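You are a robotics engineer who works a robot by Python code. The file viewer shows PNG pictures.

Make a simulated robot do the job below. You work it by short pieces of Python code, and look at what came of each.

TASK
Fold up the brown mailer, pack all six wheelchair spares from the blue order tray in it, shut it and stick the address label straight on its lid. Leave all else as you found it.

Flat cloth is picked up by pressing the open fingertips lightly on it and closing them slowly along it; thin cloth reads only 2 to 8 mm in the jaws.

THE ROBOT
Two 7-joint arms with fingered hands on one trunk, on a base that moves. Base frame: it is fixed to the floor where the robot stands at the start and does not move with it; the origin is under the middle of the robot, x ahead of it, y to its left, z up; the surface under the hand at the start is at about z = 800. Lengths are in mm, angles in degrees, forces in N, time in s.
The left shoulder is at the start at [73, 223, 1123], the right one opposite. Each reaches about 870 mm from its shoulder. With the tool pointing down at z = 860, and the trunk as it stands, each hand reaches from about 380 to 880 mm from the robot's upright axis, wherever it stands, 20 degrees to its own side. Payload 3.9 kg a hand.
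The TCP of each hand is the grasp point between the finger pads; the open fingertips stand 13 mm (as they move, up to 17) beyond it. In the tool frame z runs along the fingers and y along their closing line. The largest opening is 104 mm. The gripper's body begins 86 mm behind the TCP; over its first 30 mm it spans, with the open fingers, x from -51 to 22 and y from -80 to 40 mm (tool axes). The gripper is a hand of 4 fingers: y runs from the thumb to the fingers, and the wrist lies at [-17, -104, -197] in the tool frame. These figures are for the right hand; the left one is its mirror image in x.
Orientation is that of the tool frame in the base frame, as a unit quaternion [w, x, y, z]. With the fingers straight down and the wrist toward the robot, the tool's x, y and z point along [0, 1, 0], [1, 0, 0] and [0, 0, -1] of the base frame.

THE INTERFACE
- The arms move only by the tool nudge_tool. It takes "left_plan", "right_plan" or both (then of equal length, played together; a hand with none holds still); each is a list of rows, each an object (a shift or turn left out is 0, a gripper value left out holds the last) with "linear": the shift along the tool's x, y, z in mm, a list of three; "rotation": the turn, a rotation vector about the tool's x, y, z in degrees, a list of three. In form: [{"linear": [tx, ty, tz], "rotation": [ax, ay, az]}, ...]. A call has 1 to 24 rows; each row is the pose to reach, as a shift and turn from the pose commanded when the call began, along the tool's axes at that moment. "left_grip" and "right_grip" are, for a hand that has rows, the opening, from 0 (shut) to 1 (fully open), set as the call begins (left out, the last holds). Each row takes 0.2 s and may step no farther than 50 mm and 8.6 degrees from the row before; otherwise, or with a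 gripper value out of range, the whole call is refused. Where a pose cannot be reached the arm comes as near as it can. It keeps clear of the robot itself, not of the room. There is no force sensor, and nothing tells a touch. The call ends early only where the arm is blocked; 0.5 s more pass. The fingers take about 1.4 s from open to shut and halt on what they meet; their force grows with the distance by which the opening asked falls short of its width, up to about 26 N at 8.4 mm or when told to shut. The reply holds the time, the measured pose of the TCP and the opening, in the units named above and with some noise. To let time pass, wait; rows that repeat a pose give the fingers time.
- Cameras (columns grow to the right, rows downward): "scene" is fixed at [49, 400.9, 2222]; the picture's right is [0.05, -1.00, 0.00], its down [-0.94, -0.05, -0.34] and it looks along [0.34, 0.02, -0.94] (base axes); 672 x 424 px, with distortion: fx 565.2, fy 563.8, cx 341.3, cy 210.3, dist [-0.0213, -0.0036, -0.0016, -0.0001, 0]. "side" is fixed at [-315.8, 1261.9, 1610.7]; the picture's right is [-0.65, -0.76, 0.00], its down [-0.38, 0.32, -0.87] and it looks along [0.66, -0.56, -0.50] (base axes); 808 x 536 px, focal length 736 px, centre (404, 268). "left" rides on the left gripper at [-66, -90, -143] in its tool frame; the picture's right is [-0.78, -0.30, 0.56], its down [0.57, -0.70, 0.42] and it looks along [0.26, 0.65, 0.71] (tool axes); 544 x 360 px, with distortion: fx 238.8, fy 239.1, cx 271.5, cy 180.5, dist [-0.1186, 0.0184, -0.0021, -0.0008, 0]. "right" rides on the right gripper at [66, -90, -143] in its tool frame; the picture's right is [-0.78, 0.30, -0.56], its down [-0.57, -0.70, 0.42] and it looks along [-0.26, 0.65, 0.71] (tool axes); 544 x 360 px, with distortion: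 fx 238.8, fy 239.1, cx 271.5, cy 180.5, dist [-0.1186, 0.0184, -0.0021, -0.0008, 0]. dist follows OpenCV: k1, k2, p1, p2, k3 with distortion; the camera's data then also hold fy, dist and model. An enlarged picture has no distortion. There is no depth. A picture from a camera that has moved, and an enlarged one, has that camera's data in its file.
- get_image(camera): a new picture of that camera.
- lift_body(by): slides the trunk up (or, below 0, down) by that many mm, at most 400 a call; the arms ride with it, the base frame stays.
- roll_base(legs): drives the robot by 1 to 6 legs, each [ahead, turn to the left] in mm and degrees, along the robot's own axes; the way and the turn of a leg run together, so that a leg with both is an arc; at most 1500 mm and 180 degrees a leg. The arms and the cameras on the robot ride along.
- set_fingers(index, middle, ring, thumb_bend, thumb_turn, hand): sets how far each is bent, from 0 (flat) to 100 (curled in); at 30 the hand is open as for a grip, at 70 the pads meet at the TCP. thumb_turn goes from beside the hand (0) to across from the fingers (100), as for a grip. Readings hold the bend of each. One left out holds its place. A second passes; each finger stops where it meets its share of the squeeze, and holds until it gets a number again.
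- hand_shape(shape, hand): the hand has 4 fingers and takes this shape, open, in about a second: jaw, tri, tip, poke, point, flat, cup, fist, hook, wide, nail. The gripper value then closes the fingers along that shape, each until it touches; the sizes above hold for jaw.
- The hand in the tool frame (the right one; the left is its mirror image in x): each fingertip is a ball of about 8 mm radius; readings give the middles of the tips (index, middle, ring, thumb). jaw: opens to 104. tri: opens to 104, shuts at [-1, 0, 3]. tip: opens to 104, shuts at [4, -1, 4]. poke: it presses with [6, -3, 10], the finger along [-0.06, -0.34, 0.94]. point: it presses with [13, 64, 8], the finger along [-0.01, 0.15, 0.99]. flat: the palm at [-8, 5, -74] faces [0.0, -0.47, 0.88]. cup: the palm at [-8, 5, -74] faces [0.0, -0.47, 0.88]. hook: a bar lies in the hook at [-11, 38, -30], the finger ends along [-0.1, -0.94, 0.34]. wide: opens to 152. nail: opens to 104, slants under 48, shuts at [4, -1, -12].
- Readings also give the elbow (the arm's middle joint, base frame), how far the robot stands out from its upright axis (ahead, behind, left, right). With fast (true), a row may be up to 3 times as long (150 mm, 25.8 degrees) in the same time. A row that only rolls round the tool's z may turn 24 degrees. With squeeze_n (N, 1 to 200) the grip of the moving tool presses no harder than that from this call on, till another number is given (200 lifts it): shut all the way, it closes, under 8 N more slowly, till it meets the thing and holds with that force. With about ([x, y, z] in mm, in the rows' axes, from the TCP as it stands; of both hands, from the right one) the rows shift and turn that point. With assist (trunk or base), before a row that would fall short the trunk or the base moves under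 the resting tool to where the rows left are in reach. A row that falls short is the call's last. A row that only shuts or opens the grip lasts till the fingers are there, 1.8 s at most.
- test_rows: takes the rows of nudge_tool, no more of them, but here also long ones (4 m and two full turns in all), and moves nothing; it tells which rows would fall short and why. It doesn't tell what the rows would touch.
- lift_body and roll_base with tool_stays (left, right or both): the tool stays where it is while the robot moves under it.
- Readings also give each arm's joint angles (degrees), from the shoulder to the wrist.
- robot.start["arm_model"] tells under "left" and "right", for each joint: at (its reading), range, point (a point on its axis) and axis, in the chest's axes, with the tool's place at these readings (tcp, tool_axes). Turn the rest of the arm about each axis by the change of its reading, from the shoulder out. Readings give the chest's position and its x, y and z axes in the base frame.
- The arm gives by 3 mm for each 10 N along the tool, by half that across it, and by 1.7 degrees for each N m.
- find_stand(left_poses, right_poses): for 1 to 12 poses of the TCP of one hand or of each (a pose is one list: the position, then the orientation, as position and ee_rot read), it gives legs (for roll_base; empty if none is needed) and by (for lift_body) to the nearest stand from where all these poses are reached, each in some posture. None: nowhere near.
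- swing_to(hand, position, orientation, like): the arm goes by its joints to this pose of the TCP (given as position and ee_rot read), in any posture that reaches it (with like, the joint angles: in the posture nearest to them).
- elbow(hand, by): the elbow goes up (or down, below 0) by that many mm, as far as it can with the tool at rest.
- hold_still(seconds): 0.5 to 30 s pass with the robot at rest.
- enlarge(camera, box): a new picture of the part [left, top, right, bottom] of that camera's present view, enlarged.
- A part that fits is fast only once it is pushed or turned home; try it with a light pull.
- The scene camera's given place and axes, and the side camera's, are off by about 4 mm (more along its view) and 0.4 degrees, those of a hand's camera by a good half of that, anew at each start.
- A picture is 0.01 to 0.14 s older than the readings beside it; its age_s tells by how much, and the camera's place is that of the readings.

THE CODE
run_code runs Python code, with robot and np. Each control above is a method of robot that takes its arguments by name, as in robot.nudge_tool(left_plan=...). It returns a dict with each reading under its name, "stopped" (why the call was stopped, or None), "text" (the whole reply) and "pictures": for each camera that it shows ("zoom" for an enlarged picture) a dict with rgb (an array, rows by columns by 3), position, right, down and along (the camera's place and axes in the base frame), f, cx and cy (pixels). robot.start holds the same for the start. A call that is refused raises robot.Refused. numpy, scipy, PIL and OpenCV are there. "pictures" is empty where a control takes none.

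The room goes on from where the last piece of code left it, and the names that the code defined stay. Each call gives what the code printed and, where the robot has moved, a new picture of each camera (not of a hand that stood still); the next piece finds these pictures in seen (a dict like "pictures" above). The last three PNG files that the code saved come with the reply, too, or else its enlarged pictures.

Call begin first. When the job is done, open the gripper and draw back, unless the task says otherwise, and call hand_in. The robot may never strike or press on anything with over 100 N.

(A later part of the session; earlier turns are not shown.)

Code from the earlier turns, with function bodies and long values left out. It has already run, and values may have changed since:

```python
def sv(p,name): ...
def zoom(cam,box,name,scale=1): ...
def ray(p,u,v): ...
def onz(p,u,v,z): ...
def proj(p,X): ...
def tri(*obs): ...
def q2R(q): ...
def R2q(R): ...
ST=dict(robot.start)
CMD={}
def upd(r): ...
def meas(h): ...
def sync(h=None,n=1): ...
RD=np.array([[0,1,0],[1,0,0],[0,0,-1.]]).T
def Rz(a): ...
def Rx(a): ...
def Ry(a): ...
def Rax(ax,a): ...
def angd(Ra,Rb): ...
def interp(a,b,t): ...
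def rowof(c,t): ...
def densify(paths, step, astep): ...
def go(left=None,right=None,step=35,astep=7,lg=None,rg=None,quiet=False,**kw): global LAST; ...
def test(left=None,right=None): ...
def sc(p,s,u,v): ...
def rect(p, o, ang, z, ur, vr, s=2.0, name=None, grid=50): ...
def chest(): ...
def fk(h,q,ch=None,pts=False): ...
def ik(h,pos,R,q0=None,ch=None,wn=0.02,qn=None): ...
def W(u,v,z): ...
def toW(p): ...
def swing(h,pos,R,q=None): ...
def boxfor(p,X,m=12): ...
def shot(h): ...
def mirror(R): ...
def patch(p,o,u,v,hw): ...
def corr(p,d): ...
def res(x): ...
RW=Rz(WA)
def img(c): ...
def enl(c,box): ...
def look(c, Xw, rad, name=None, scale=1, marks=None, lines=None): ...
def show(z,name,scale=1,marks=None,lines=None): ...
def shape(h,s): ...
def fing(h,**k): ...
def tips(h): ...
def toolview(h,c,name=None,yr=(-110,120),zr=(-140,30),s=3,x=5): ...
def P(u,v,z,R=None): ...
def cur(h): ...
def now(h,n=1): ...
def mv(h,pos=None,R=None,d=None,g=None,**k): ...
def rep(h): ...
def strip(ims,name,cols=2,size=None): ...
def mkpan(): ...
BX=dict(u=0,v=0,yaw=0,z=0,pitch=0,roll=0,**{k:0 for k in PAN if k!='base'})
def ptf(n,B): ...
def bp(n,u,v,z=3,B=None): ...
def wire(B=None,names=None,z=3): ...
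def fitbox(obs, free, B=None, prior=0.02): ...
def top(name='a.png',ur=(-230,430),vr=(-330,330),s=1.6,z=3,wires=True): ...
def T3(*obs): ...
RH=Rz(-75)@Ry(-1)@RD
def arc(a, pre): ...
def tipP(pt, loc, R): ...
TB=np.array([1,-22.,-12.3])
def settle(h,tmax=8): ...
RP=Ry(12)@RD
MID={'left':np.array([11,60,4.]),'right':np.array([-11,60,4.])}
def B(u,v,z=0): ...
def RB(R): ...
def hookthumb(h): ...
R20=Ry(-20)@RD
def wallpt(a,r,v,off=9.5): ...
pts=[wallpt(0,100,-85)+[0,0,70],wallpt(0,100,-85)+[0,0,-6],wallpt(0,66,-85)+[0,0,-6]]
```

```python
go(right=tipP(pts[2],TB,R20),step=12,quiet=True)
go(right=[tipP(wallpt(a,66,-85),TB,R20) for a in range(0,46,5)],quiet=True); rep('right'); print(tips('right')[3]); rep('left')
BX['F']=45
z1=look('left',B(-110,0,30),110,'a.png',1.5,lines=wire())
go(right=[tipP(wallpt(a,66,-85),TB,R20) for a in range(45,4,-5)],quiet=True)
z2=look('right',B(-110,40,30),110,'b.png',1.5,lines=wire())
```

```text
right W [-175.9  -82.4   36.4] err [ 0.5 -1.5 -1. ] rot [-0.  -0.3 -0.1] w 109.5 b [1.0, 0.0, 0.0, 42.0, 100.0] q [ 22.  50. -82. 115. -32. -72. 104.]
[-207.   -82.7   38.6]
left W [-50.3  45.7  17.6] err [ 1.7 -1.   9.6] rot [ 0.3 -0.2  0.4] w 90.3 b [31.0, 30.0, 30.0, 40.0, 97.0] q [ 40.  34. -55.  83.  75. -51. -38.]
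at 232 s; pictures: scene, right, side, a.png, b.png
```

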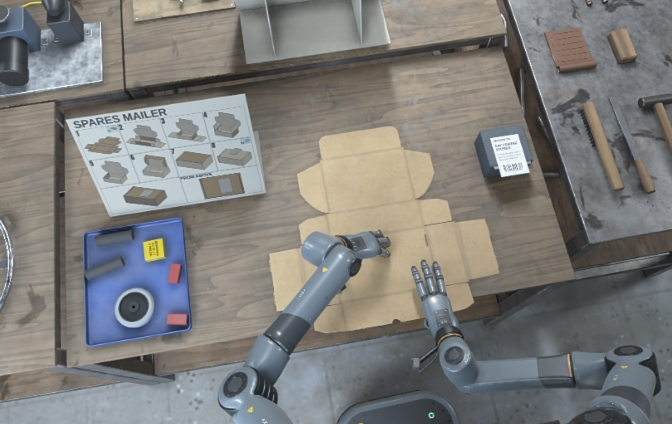

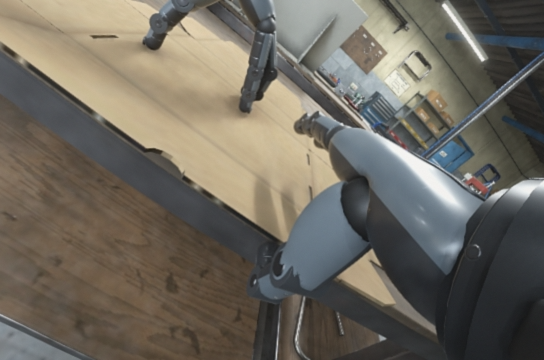

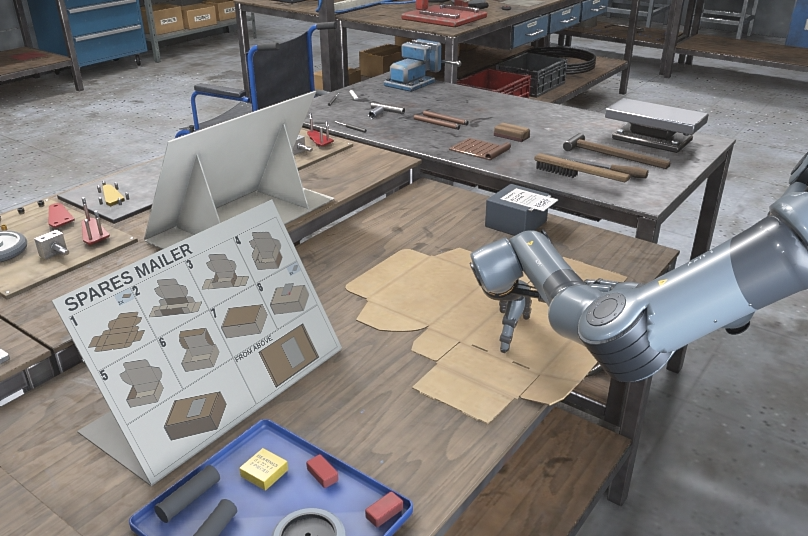

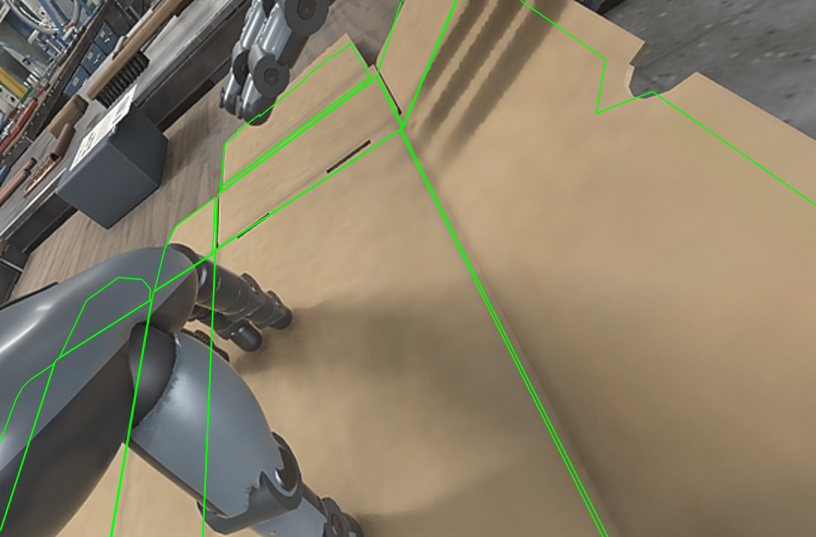

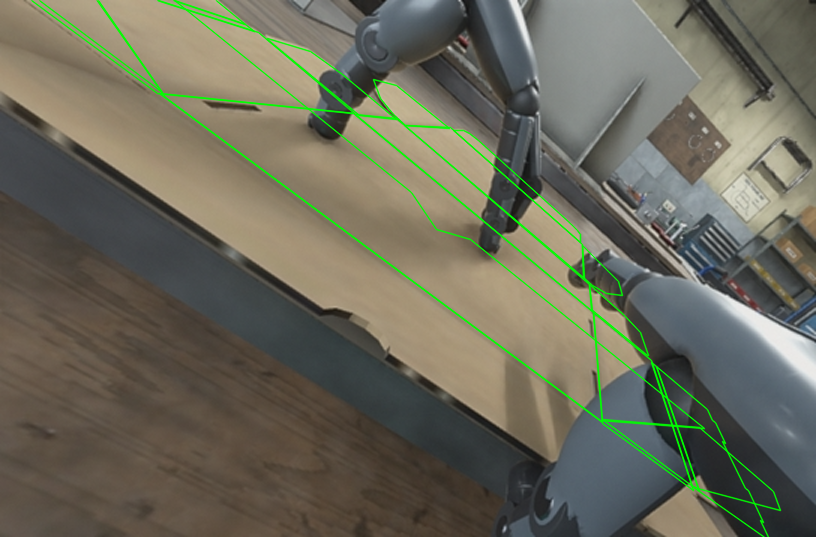

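```python
b=fitbox([(z2,1.5,320,311,'F',-158.5,11,3),(z2,1.5,388,346,'F',-158.5,-11,3),(z2,1.5,231,105,'base',-43.3,121.5,3)],['F','u','v'])
b1=fitbox([(z1,1.5,697,72,'F',-158.5,11,3),(z1,1.5,645,42,'F',-158.5,-11,3),(z1,1.5,349,157,'base',-43.3,-121.5,3),(z1,1.5,253,226,'base',43.3,-121.5,3)],['F','u','v','z','pitch'])
rep('left'); rep('right')
```

```text
{'F': 14.0, 'u': -69.9, 'v': 2.1} res [-0.2 -1.9 -1.   1.2  0.2  1.4]
{'F': 31.4, 'u': -67.6, 'v': -1.3, 'z': 2.3, 'pitch': 2.9} res [-0.1  0.   0.1 -0.   0.1 -0.1 -0.1  0.1]
left W [-51.8  46.   14.6] err [ 0.2 -0.7  6.6] rot [-0.6 -0.5  0.3] w 92.0 b [31.0, 30.0, 30.0, 38.0, 98.0] q [ 40.  34. -55.  83.  75. -50. -39.]
right W [-190.6  -82.    -5.3] err [-1.  -1.4  0.9] rot [ 0.   0.1 -0.2] w 106.3 b [1.0, 0.0, 0.0, 43.0, 100.0] q [ 20.  47. -85. 109. -36. -70. 108.]
at 232 s; pictures: none, as the robot has not moved
```

```python
BX.update(u=-67,v=0.5)
go(right=[tipP(wallpt(a,60,-85),TB,R20) for a in range(10,91,5)],quiet=True); rep('right'); print(tips('right')[3]); rep('left')
BX['F']=85
z1=look('left',B(-80,0,50),110,'a.png',1.5,lines=wire(names=['base','F']))
go(right=[tipP(wallpt(a,60,-85),TB,R20) for a in range(95,121,5)],quiet=True); rep('right'); print(tips('right')[3]); rep('left')
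BX['F']=115
z2=look('side',B(-60,100,40),110,'b.png',1.,lines=wire(names=['base','F','eFL']))
go(right=[tipP(wallpt(a,60,-85),TB,R20) for a in range(115,54,-10)],quiet=True)
BX['F']=90
z3=look('side',B(-60,100,40),110,'c.png',1.,lines=wire(names=['base','F','eFL']))
```

```text
right W [-134.6  -84.6   57.6] err [-0.1 -1.2  0.1] rot [ 0.  -0.1 -0.1] w 111.1 b [1.0, 0.0, 0.0, 42.0, 100.0] q [ 26.  50. -80. 115. -26. -70. 101.]
[-166.3  -85.1   59.3]
left W [-51.4  45.7  15. ] err [ 0.6 -1.   7. ] rot [-0.2 -0.5  0. ] w 89.9 b [31.0, 30.0, 30.0, 40.0, 98.0] q [ 40.  34. -55.  82.  75. -50. -39.]
right W [-103.7  -84.1   55.6] err [-0.4  0.1  1.4] rot [-0.1 -0.  -0.1] w 109.4 b [1.0, 0.0, 0.0, 42.0, 100.0] q [ 28.  49. -77. 110. -22. -67. 100.]
[-134.3  -83.8   58.3]
left W [-51.   45.3  13.4] err [ 1.  -1.4  5.4] rot [-0.3 -0.5  0. ] w 89.9 b [31.0, 30.0, 30.0, 40.0, 98.0] q [ 40.  34. -55.  82.  76. -50. -40.]
at 244 s; pictures: scene, right, side, a.png, b.png, c.png
```

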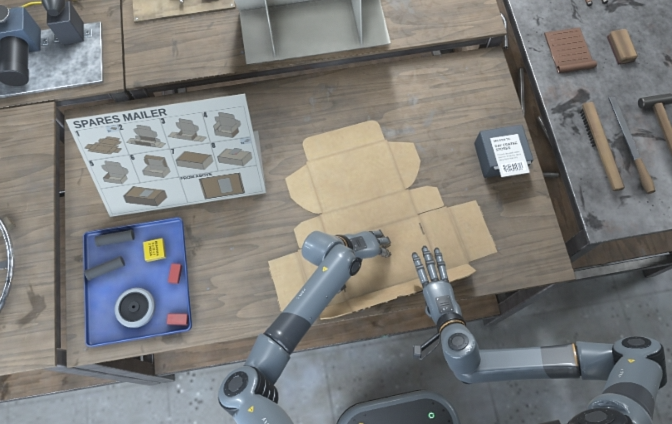

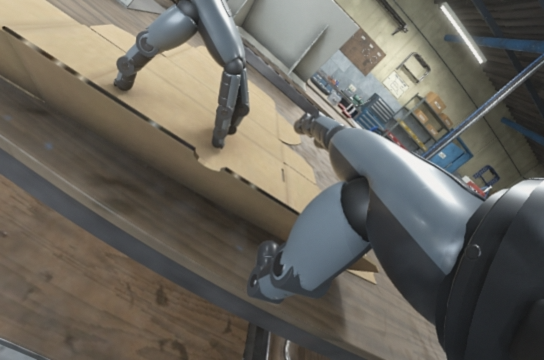

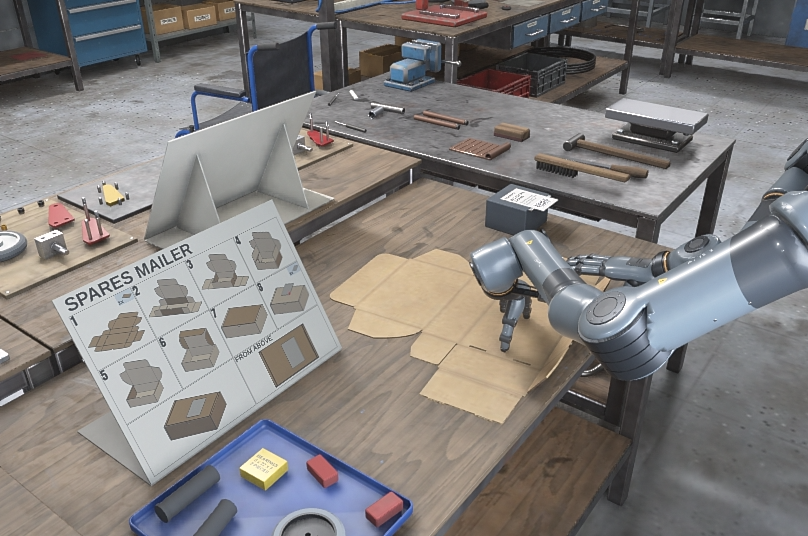

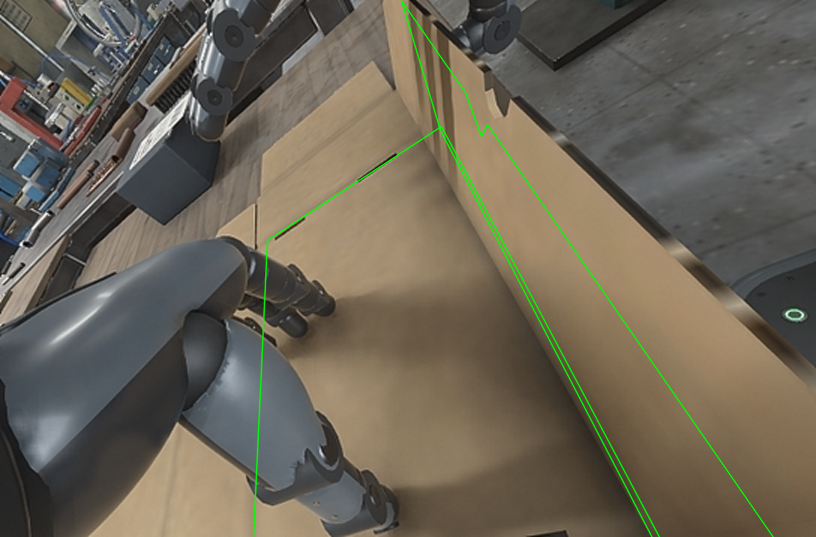

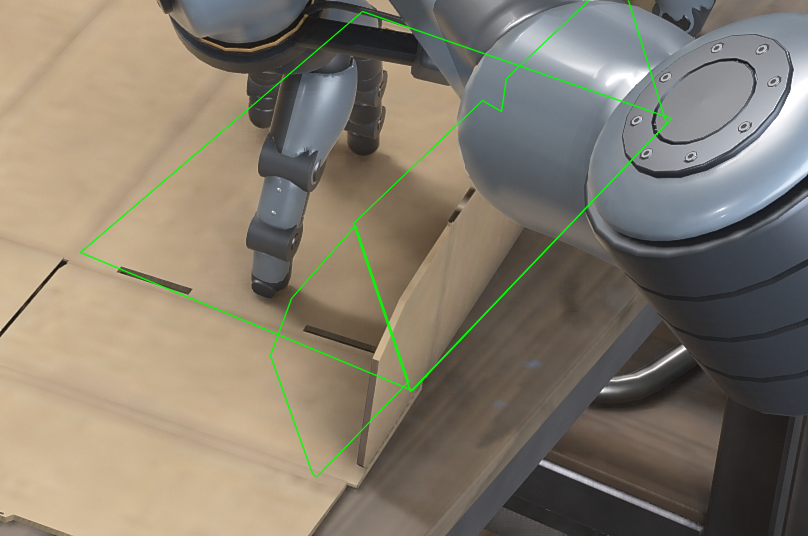

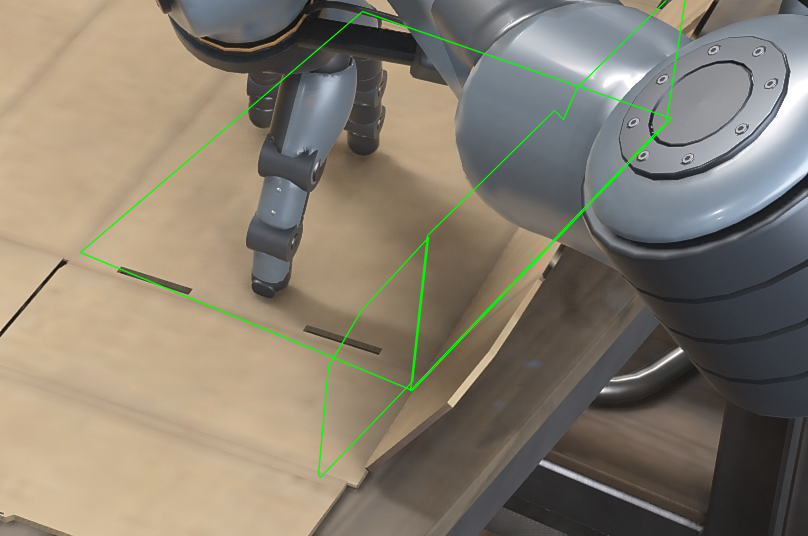

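```python
BX.update(yaw=8,u=-55,v=8,F=50)
zt=look('scene',B(40,0,0),260,'a.png',1.6)
b=fitbox([(z3,1,342,339,'base',-43.3,121.5,3),(z3,1,155,281,'base',43.3,121.5,3),(z3,1,448,404,'eFL',-141,202,3),(z3,1,543,275,'F',-158.5,125,3),(z3,1,345,483,'SL',-82,205,3)],['F','u','v','yaw'])
b2=fitbox([(z2,1,373,358,'eFL',-141,202,3),(z2,1,449,221,'F',-158.5,125,3)],['F'],B=b)
```

```text
{'F': 54.7, 'u': -50.7, 'v': -1.9, 'yaw': 5.5} res [-0.2  0.1 -0.6 -1.1 -1.4  0.4 -0.7  1.6  2.9 -0.8]
{'F': 86.0} res [-0.8  0.5  0.2  0.8]
at 246 s; pictures: a.png
```

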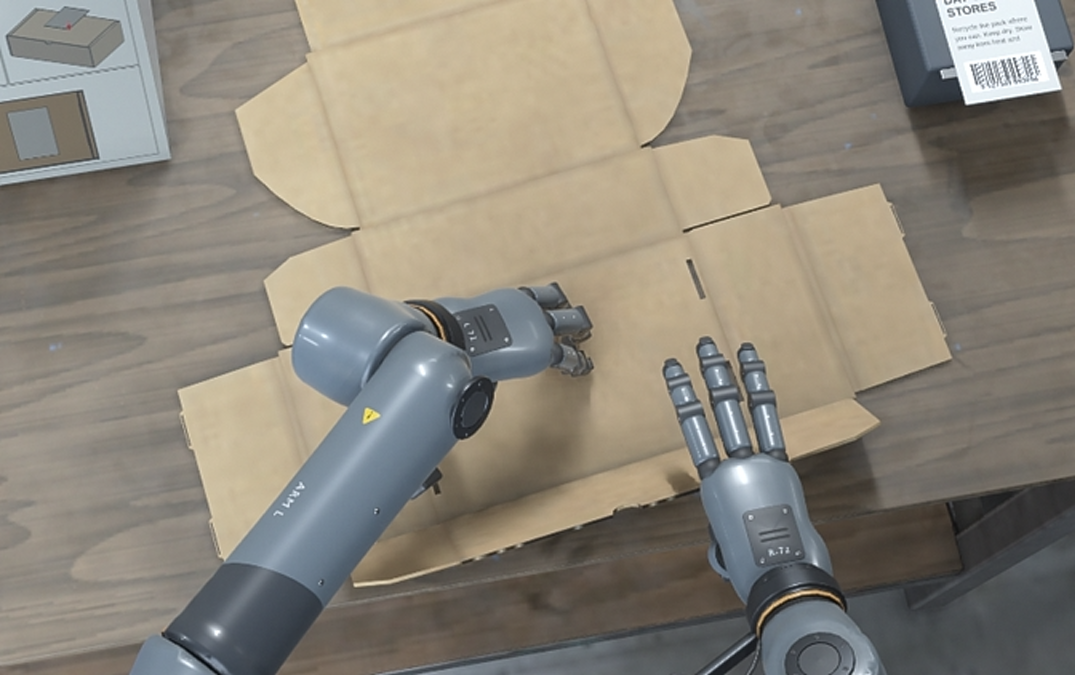

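```python
BX.update(b)
mv('right',d=(-40,-30,40)); shape('right','flat'); settle('right'); print(ST['right_fingertips'])
mv('left',d=(0,0,40)); mv('left',g=1.0)
top(ur=(-300,350),s=1.3)
RH9=Rz(-85)@Ry(-1)@RD
FL={'right':np.array([-11,105,-19.4]),'left':np.array([11,105,-19.4])}
def fpitch(a): return float(np.interp(a,[55,95,140],[-22,-18,22]))
def fpose(a,r=56,v=-12): return tipP(wallpt(a,r,v),FL['right'],RB(Ry(fpitch(a))@RD))
print(test(left=[P(*B(45,0,50),RB(RH9)),P(*B(45,0,5),RB(RH9))])['text'])
print(test(right=[fpose(a) for a in (45,90,140)])['text'])
```

```text
[[16.1, 94.9, -23.5], [-11.2, 106.6, -19.0], [-39.1, 97.4, -23.5], [41.6, 56.1, -47.1]]
every row is in reach
left fingertips at the last pose, as now bent (base frame): [[501.0, 267.0, 803.0], [522.0, 276.0, 802.0], [544.0, 287.0, 806.0], [462.0, 381.0, 803.0]]
every row is in reach
right fingertips at the last pose, as now bent (base frame): [[391.0, 308.0, 853.0], [408.0, 286.0, 844.0], [411.0, 257.0, 852.0], [357.0, 323.0, 889.0]]
at 253 s; pictures: scene, right, left, side, a.png
```

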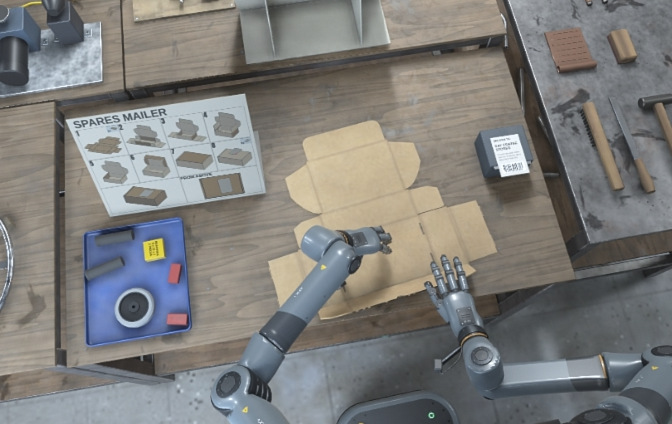

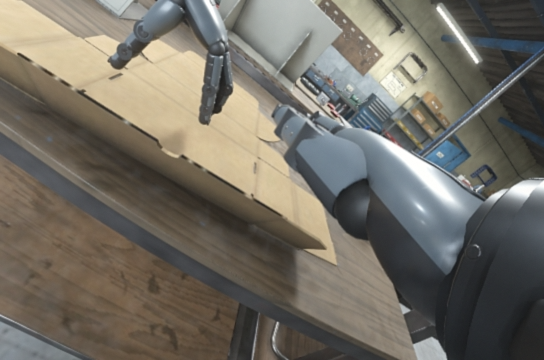

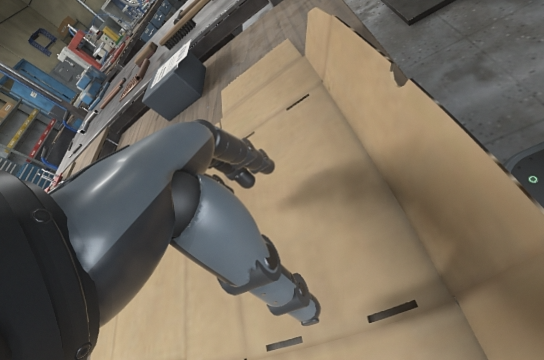

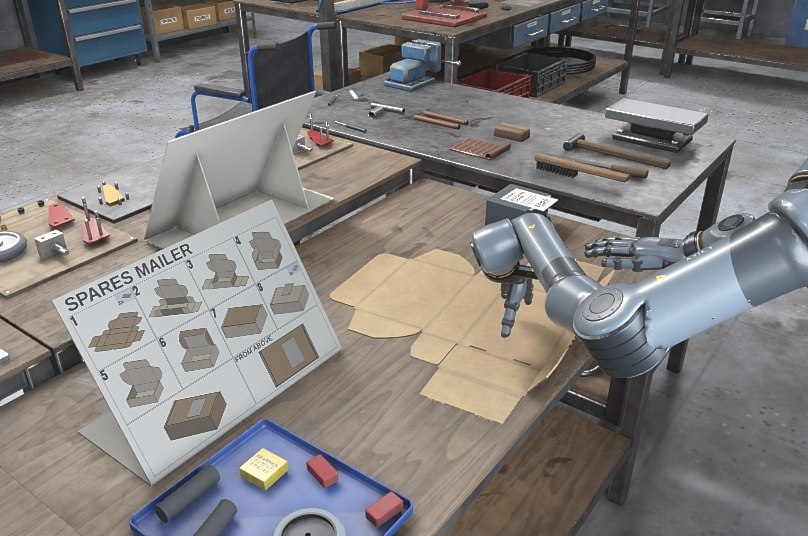

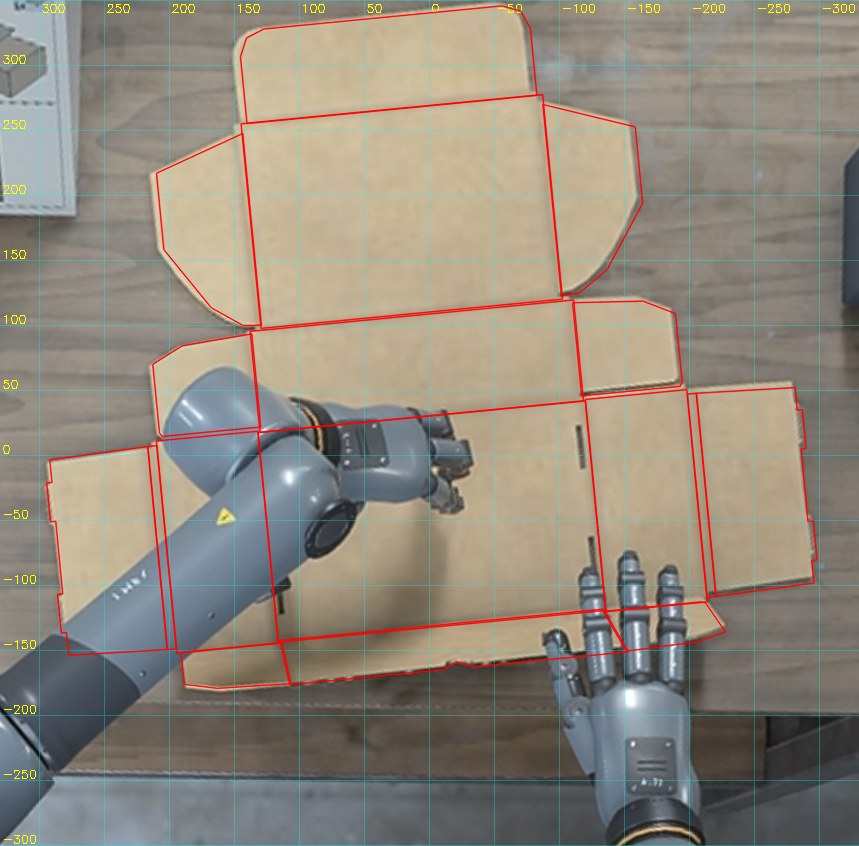

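```python
BX.update(yaw=6.1,u=-50,v=-2)
mv('left',B(42,0,45),RB(RH9)); mv('left',B(42,0,20)); mv('left',B(42,0,4),step=6); rep('left')
p0=fpose(45); go(right=[(p0[0]+RW@np.array([-30,0,50]),p0[1]),(p0[0]+RW@np.array([-25,0,5]),p0[1]),p0],quiet=True); rep('right')
go(right=[fpose(a) for a in range(50,101,5)],quiet=True); rep('right'); rep('left'); print(ST['right_fingertips'])
BX['F']=100
z1=look('side',B(-50,130,30),110,'a.png',1.,lines=wire(names=['base','F','eFL']))
go(right=[fpose(a) for a in range(104,133,4)],quiet=True); rep('right'); rep('left'); print(ST['right_fingertips'])
BX['F']=130
z2=look('side',B(-50,130,30),110,'b.png',1.,lines=wire(names=['base','F','eFL']))
```

```text
left W [-9.4 -0.5 12.9] err [-1.2 -3.   8.9] rot [-1.1 -0.5 -0.1] w 100.5 b [31.0, 31.0, 30.0, 29.0, 97.0] q [ 48.  21. -54.  63.  80. -52. -49.]
right W [-266.2  -26.6  -23.4] err [-0.2 -0.5 -0.5] rot [-0.3 -0.1  0.1] w 95.8 b [1.0, 0.0, 0.0, 70.0, 0.0] q [ 16.  40. -92. 106. -48. -73. 109.]
right W [-228.8  -24.    15.4] err [-1.7 -2.   0.6] rot [ 0.  -0.2  0. ] w 95.8 b [1.0, 0.0, 0.0, 70.0, 0.0] q [ 21.  42. -86. 115. -30. -73.  97.]
left W [-8.8  1.7 12.7] err [-0.5 -0.8  8.7] rot [-0.8 -0.5  0.1] w 101.8 b [31.0, 29.0, 30.0, 30.0, 98.0] q [ 48.  21. -54.  63.  80. -52. -48.]
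[[16.1, 94.9, -23.5], [-10.9, 107.5, -21.4], [-39.1, 97.4, -23.5], [41.6, 56.1, -47.1]]
right W [-206.   -19.4   60.1] err [0.1 0.3 2.4] rot [ 0.  -1.  -0.1] w 95.8 b [1.0, 0.0, 0.0, 70.0, 0.0] q [ 32.  40. -71. 121.  19. -84.  77.]
left W [-9.   0.8 13.8] err [-0.7 -1.6  9.8] rot [-1.  -0.7  0.1] w 101.8 b [31.0, 30.0, 30.0, 30.0, 98.0] q [ 48.  21. -54.  63.  80. -52. -49.]
[[16.1, 94.9, -23.5], [-11.1, 105.5, -20.1], [-39.1, 97.4, -23.5], [41.6, 56.1, -47.1]]
at 263 s; pictures: scene, right, left, side, a.png, b.png
```

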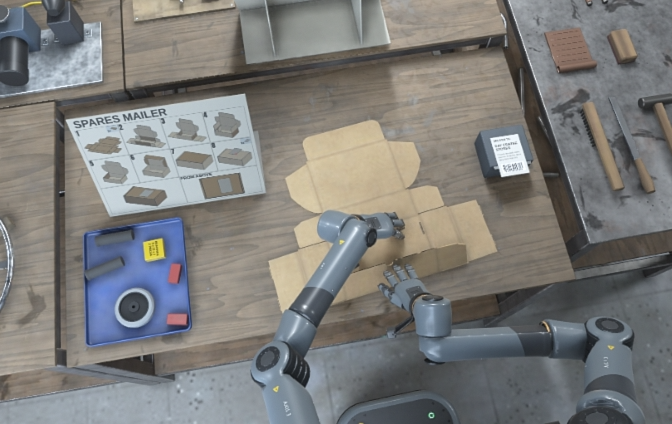

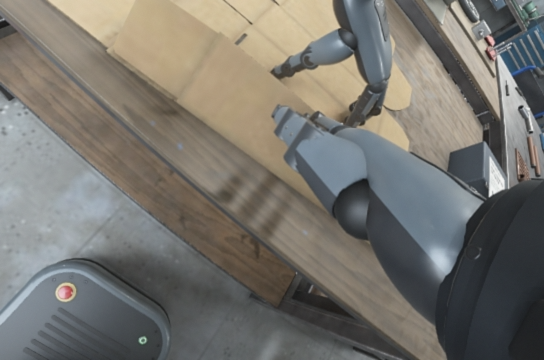

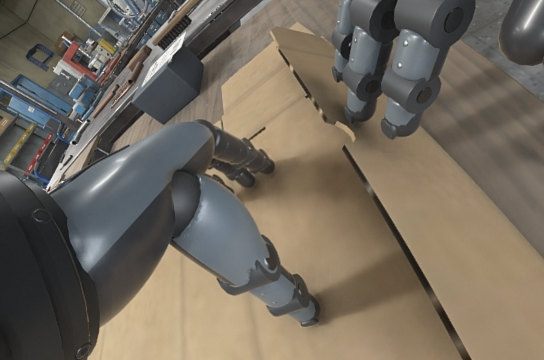

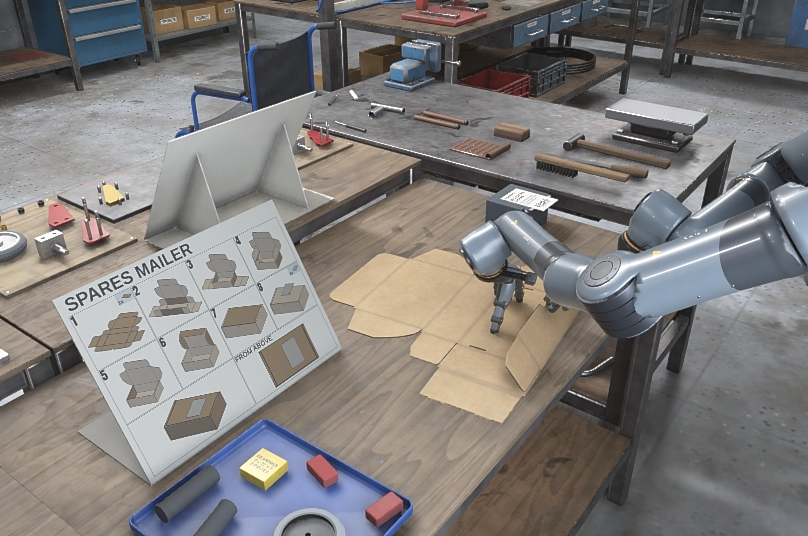

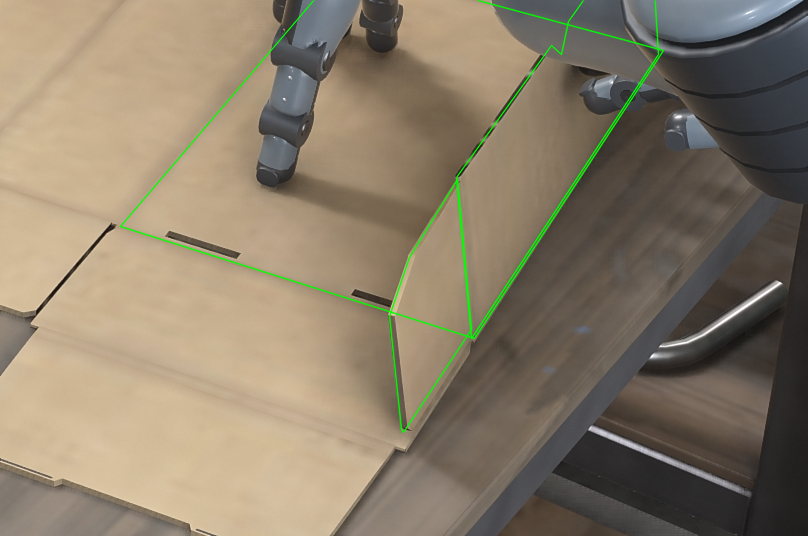

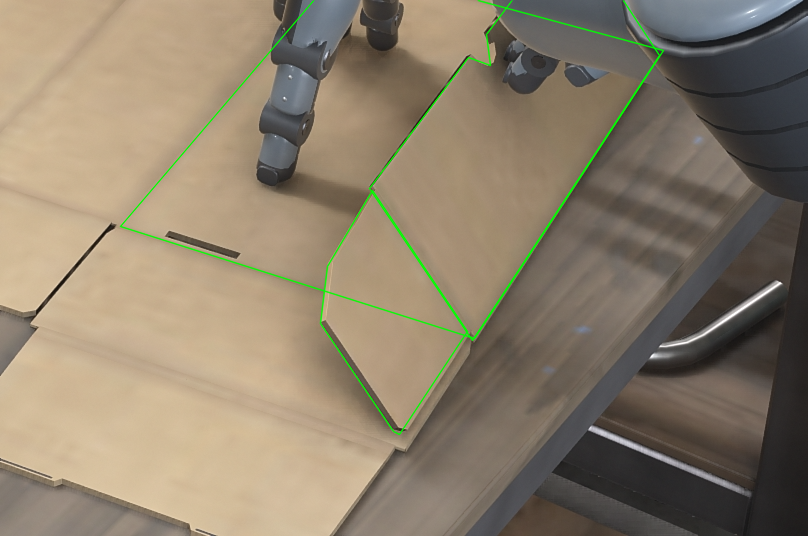

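```python
go(right=[fpose(a) for a in range(125,64,-10)],quiet=True)
BX['F']=90
z1=look('side',B(-50,130,30),110,'a.png',1.,lines=wire(names=['base','F','eFL']))
robot.hold_still(seconds=15)
z2=look('side',B(-50,130,30),110,'b.png',1.,lines=wire(names=['base','F','eFL']))
```

```text
at 281 s; pictures: scene, right, left, side, a.png, b.png
```

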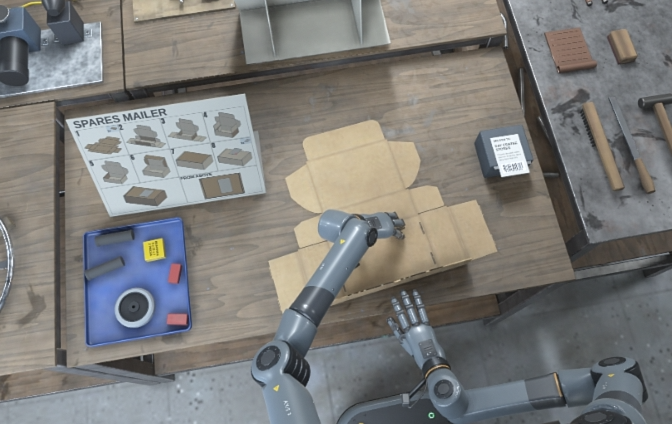

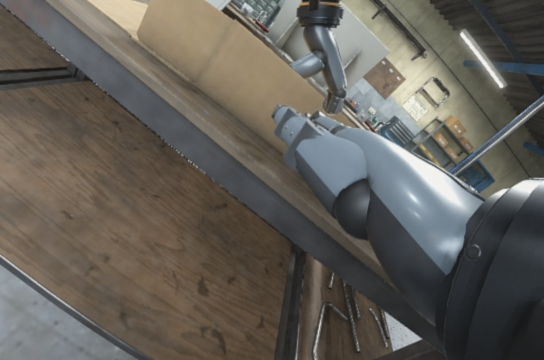

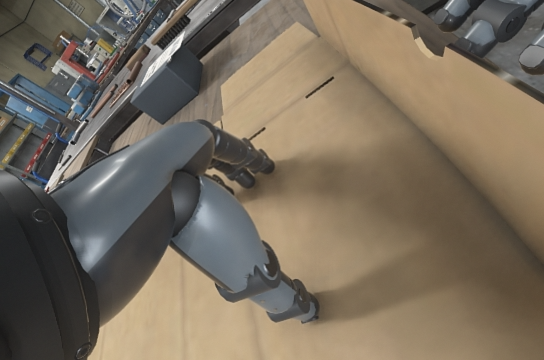

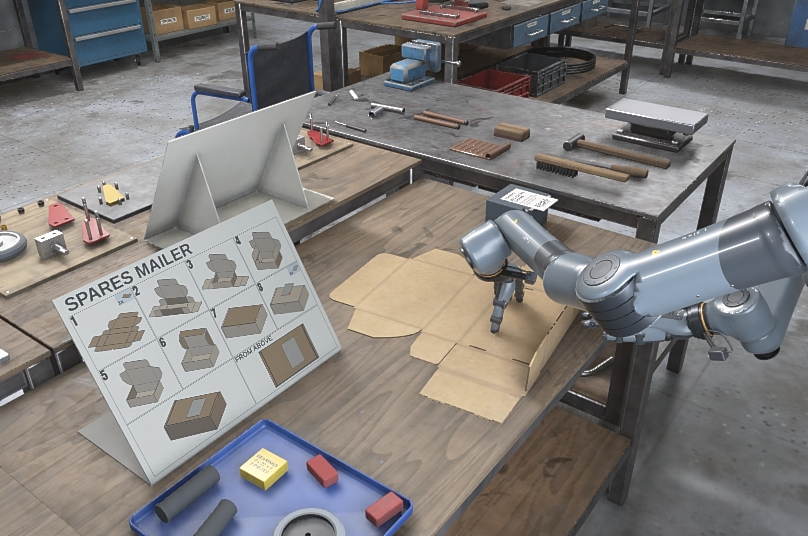

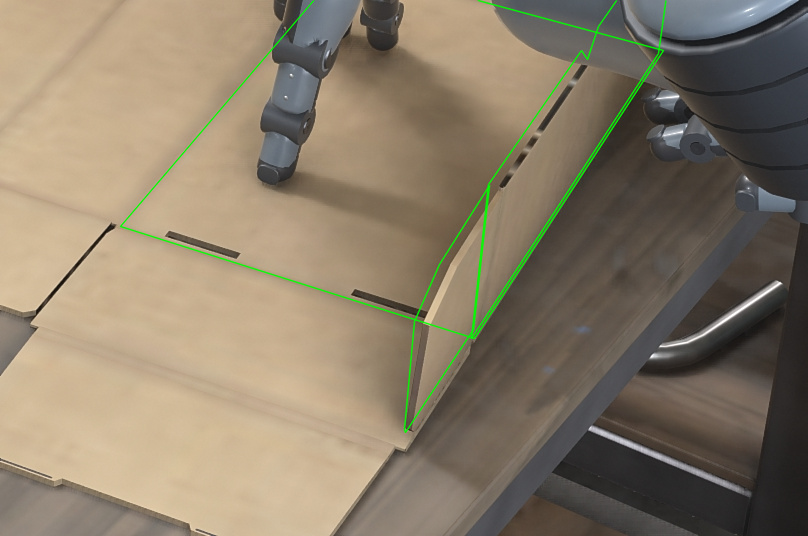

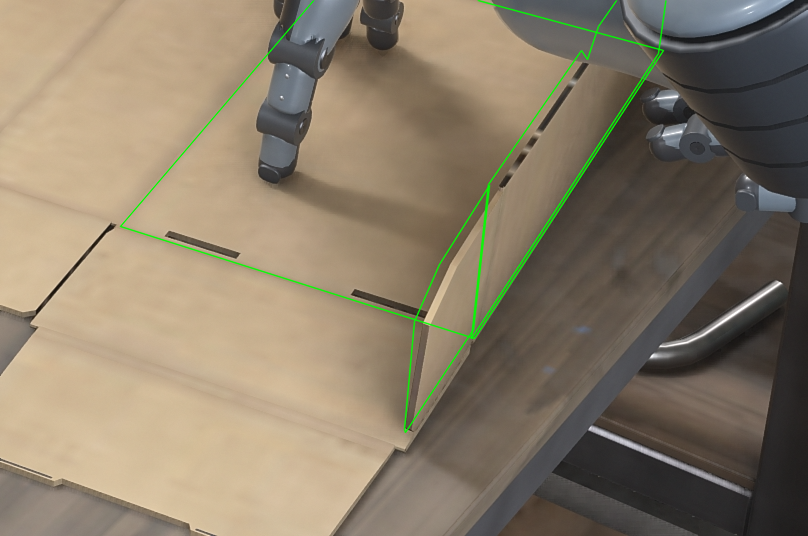

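```python
go(right=[fpose(a) for a in list(range(70,131,6))+[134,137,137]],quiet=True)
go(right=[fpose(a) for a in range(125,64,-10)],quiet=True)
mv('right',d=(-20,-100,120))
mv('left',d=(0,0,12),step=6); mv('left',d=(0,0,110))
z1=look('side',B(-50,130,30),110,'a.png',1.3,lines=wire(names=['base','F','eFL']))
```

```text
at 293 s; pictures: scene, right, left, side, a.png
```

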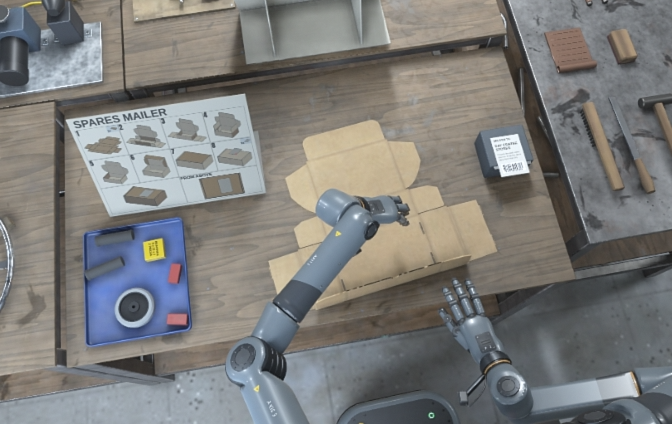

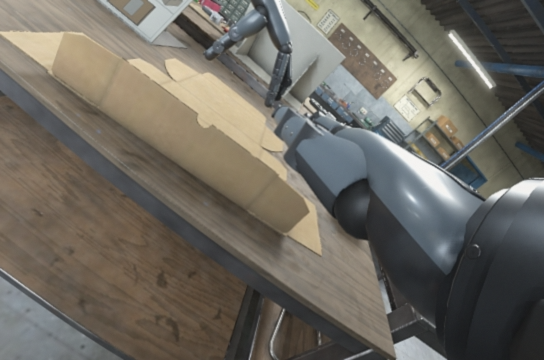

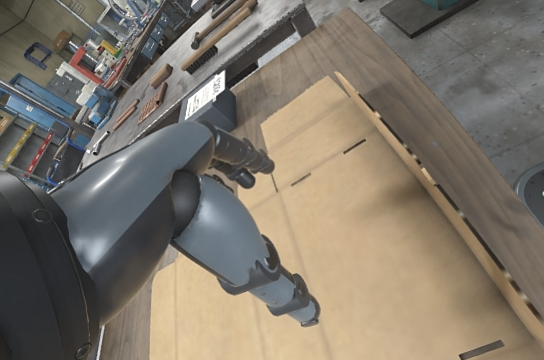

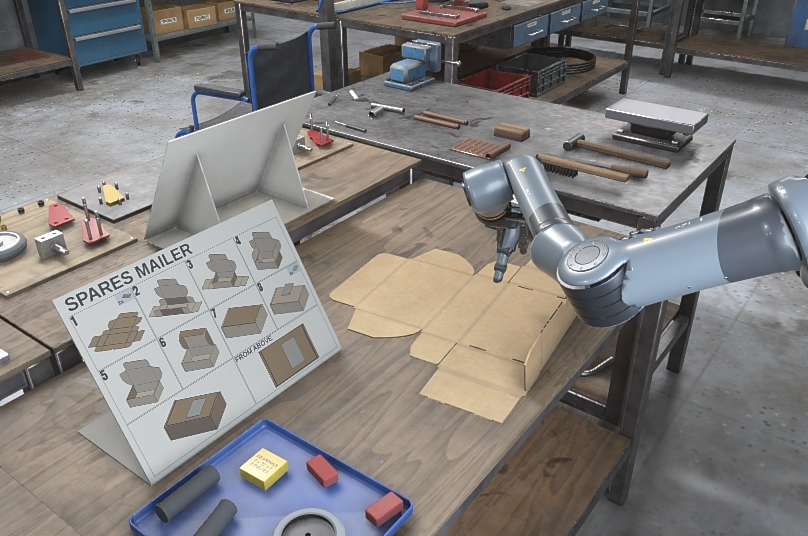

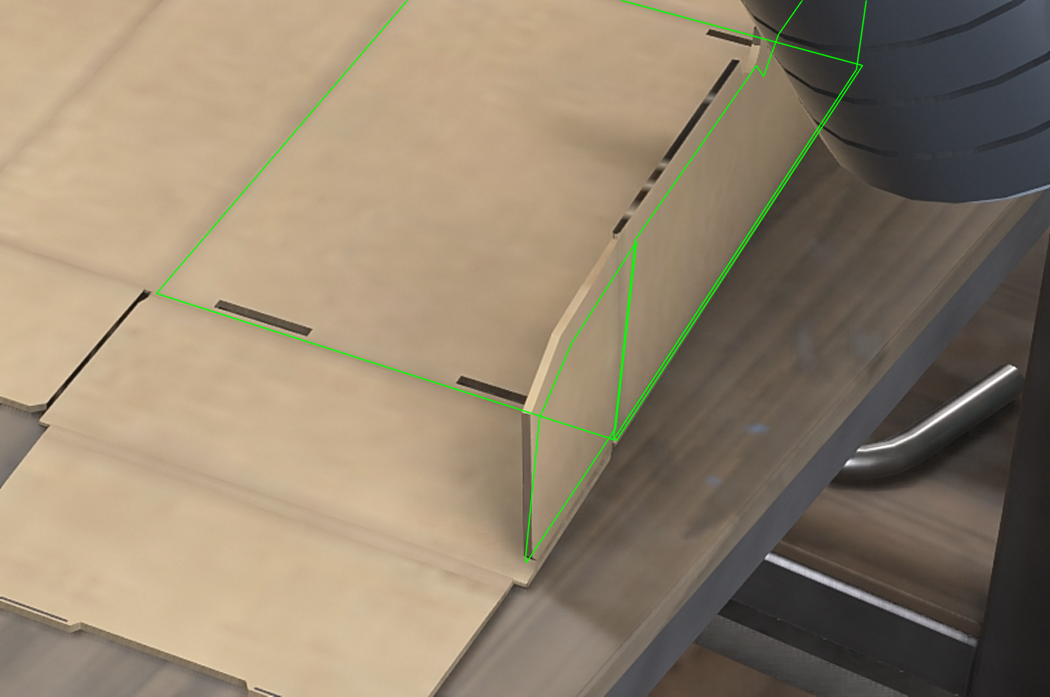

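```python
BX.update(F=94,u=-48,v=-1.5)
mv('left',(-60,330,170),Rz(-60)@RD)
shape('left','flat')
mv('right',(-230,-80,150),Ry(0)@RD); shape('right','jaw'); mv('right',g=0.55); settle('right')
RG=Ry(4)@RD
mv('right',B(-72,10,130),RB(RG)); mv('right',B(-78,10,45),step=15); rep('right')
mv('right',g=0.0,squeeze_n=20); settle('right'); rep('right'); print(ST['right_fingertips'])
top(ur=(-300,350),s=1.3);
```

```text
right W [-125.3   -2.5   46.8] err [ 1.3 -2.7  1.8] rot [ 0.  -0.1 -0. ] w 56.4 b [48.0, 48.0, 48.0, 49.0, 100.0] q [ 29.  31. -65. 107.   8. -76.  71.]
right W [-125.6   -2.5   47.2] err [ 1.  -2.6  2.2] rot [0.2 0.1 0.2] w 0.0 b [70.0, 71.0, 71.0, 68.0, 100.0] q [ 29.  31. -65. 107.   8. -76.  71.]
[[7.0, 3.7, 4.0], [-10.6, 4.6, 3.1], [-30.2, 4.3, -0.1], [0.2, -10.8, 1.9]]
at 308 s; pictures: scene, right, left, side, a.png
```

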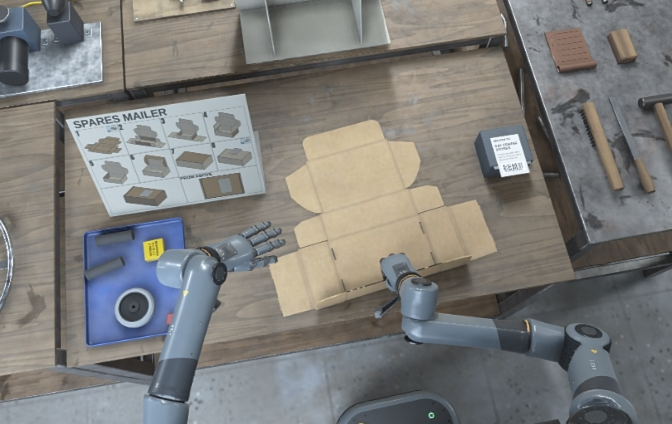

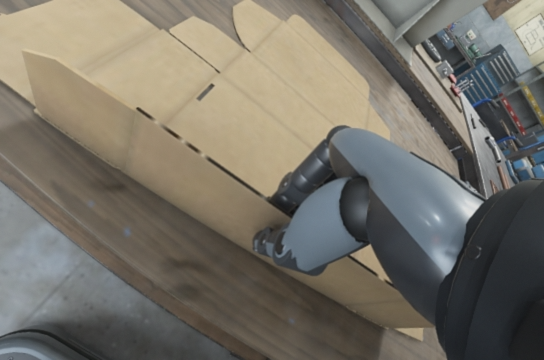

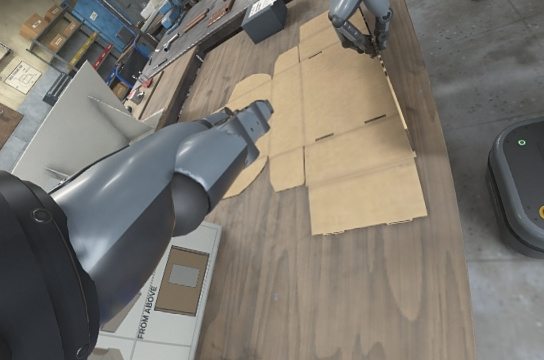

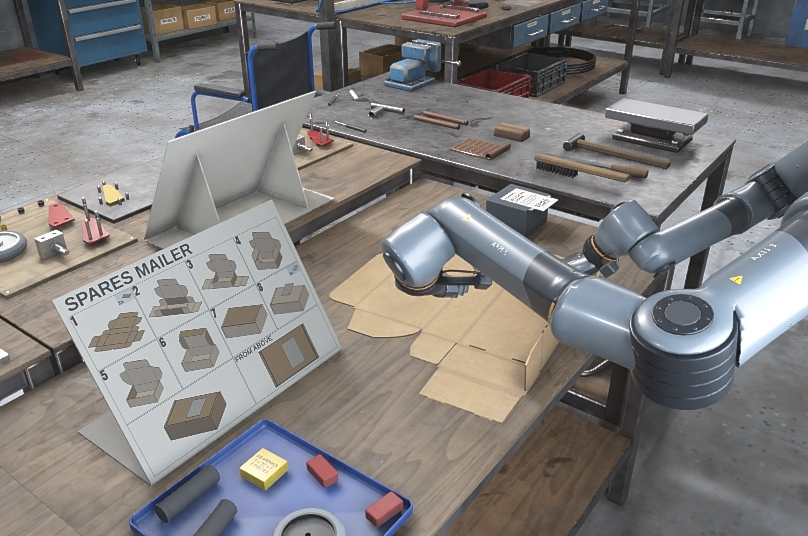

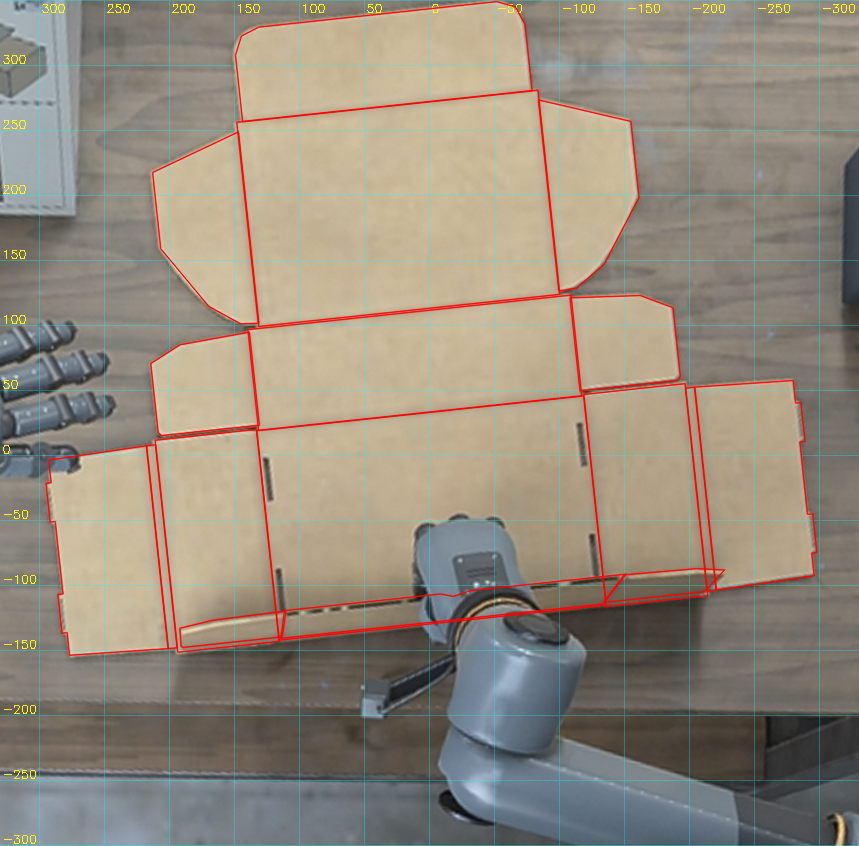

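```python
def carry(h,B2,step=12,astep=2.5,n=1,**k):
    R1,t1=ptf('base',BX); p,R=cur(h); lp=R1.T@(p-t1); lR=R1.T@R; path=[]
    for i in range(1,n+1):
        b=dict(BX,**{kk:BX[kk]+(B2[kk]-BX[kk])*i/n for kk in B2}); R2,t2=ptf('base',b); path.append(P(*(R2@lp+t2),R2@lR))
    ok=go(**{h:path},step=step,astep=astep,quiet=True,**k); BX.update(B2); return ok
def body(by=0,ahead=0,stay='both'):
    if by: r=upd(robot.lift_body(by=by,**({'tool_stays':stay} if stay else {}))); print(r['stopped'])
    if ahead: r=upd(robot.roll_base(legs=[[ahead,0]],**({'tool_stays':stay} if stay else {}))); print(r['stopped'])
    old={h:CMD[h] for h in CMD}; upd(robot.hold_still(seconds=.5)); sync()
    print('chest',toW(chest()[0]),[ (toW(CMD[h][0])-toW(old[h][0])) for h in CMD])
body(by=-110,ahead=40)
carry('right',dict(z=6)); carry('right',dict(u=-76,v=-30,yaw=15),n=4); carry('right',dict(z=0)); rep('right')
top(ur=(-300,350),s=1.3);
```

```text
None
None
chest [-580.2    0.8  362.1] [array([0.4, 3.7, 2.9]), array([ 0.1, -0.2,  1.8])]
right W [-155.   -42.4   45.9] err [-1.2 -1.6 -0.9] rot [ 0.1 -0.2 -0.3] w 0.0 b [70.0, 71.0, 71.0, 68.0, 100.0] q [ 24.  44. -57. 136.  15. -87.  62.]
at 315 s; pictures: scene, right, side, a.png
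```

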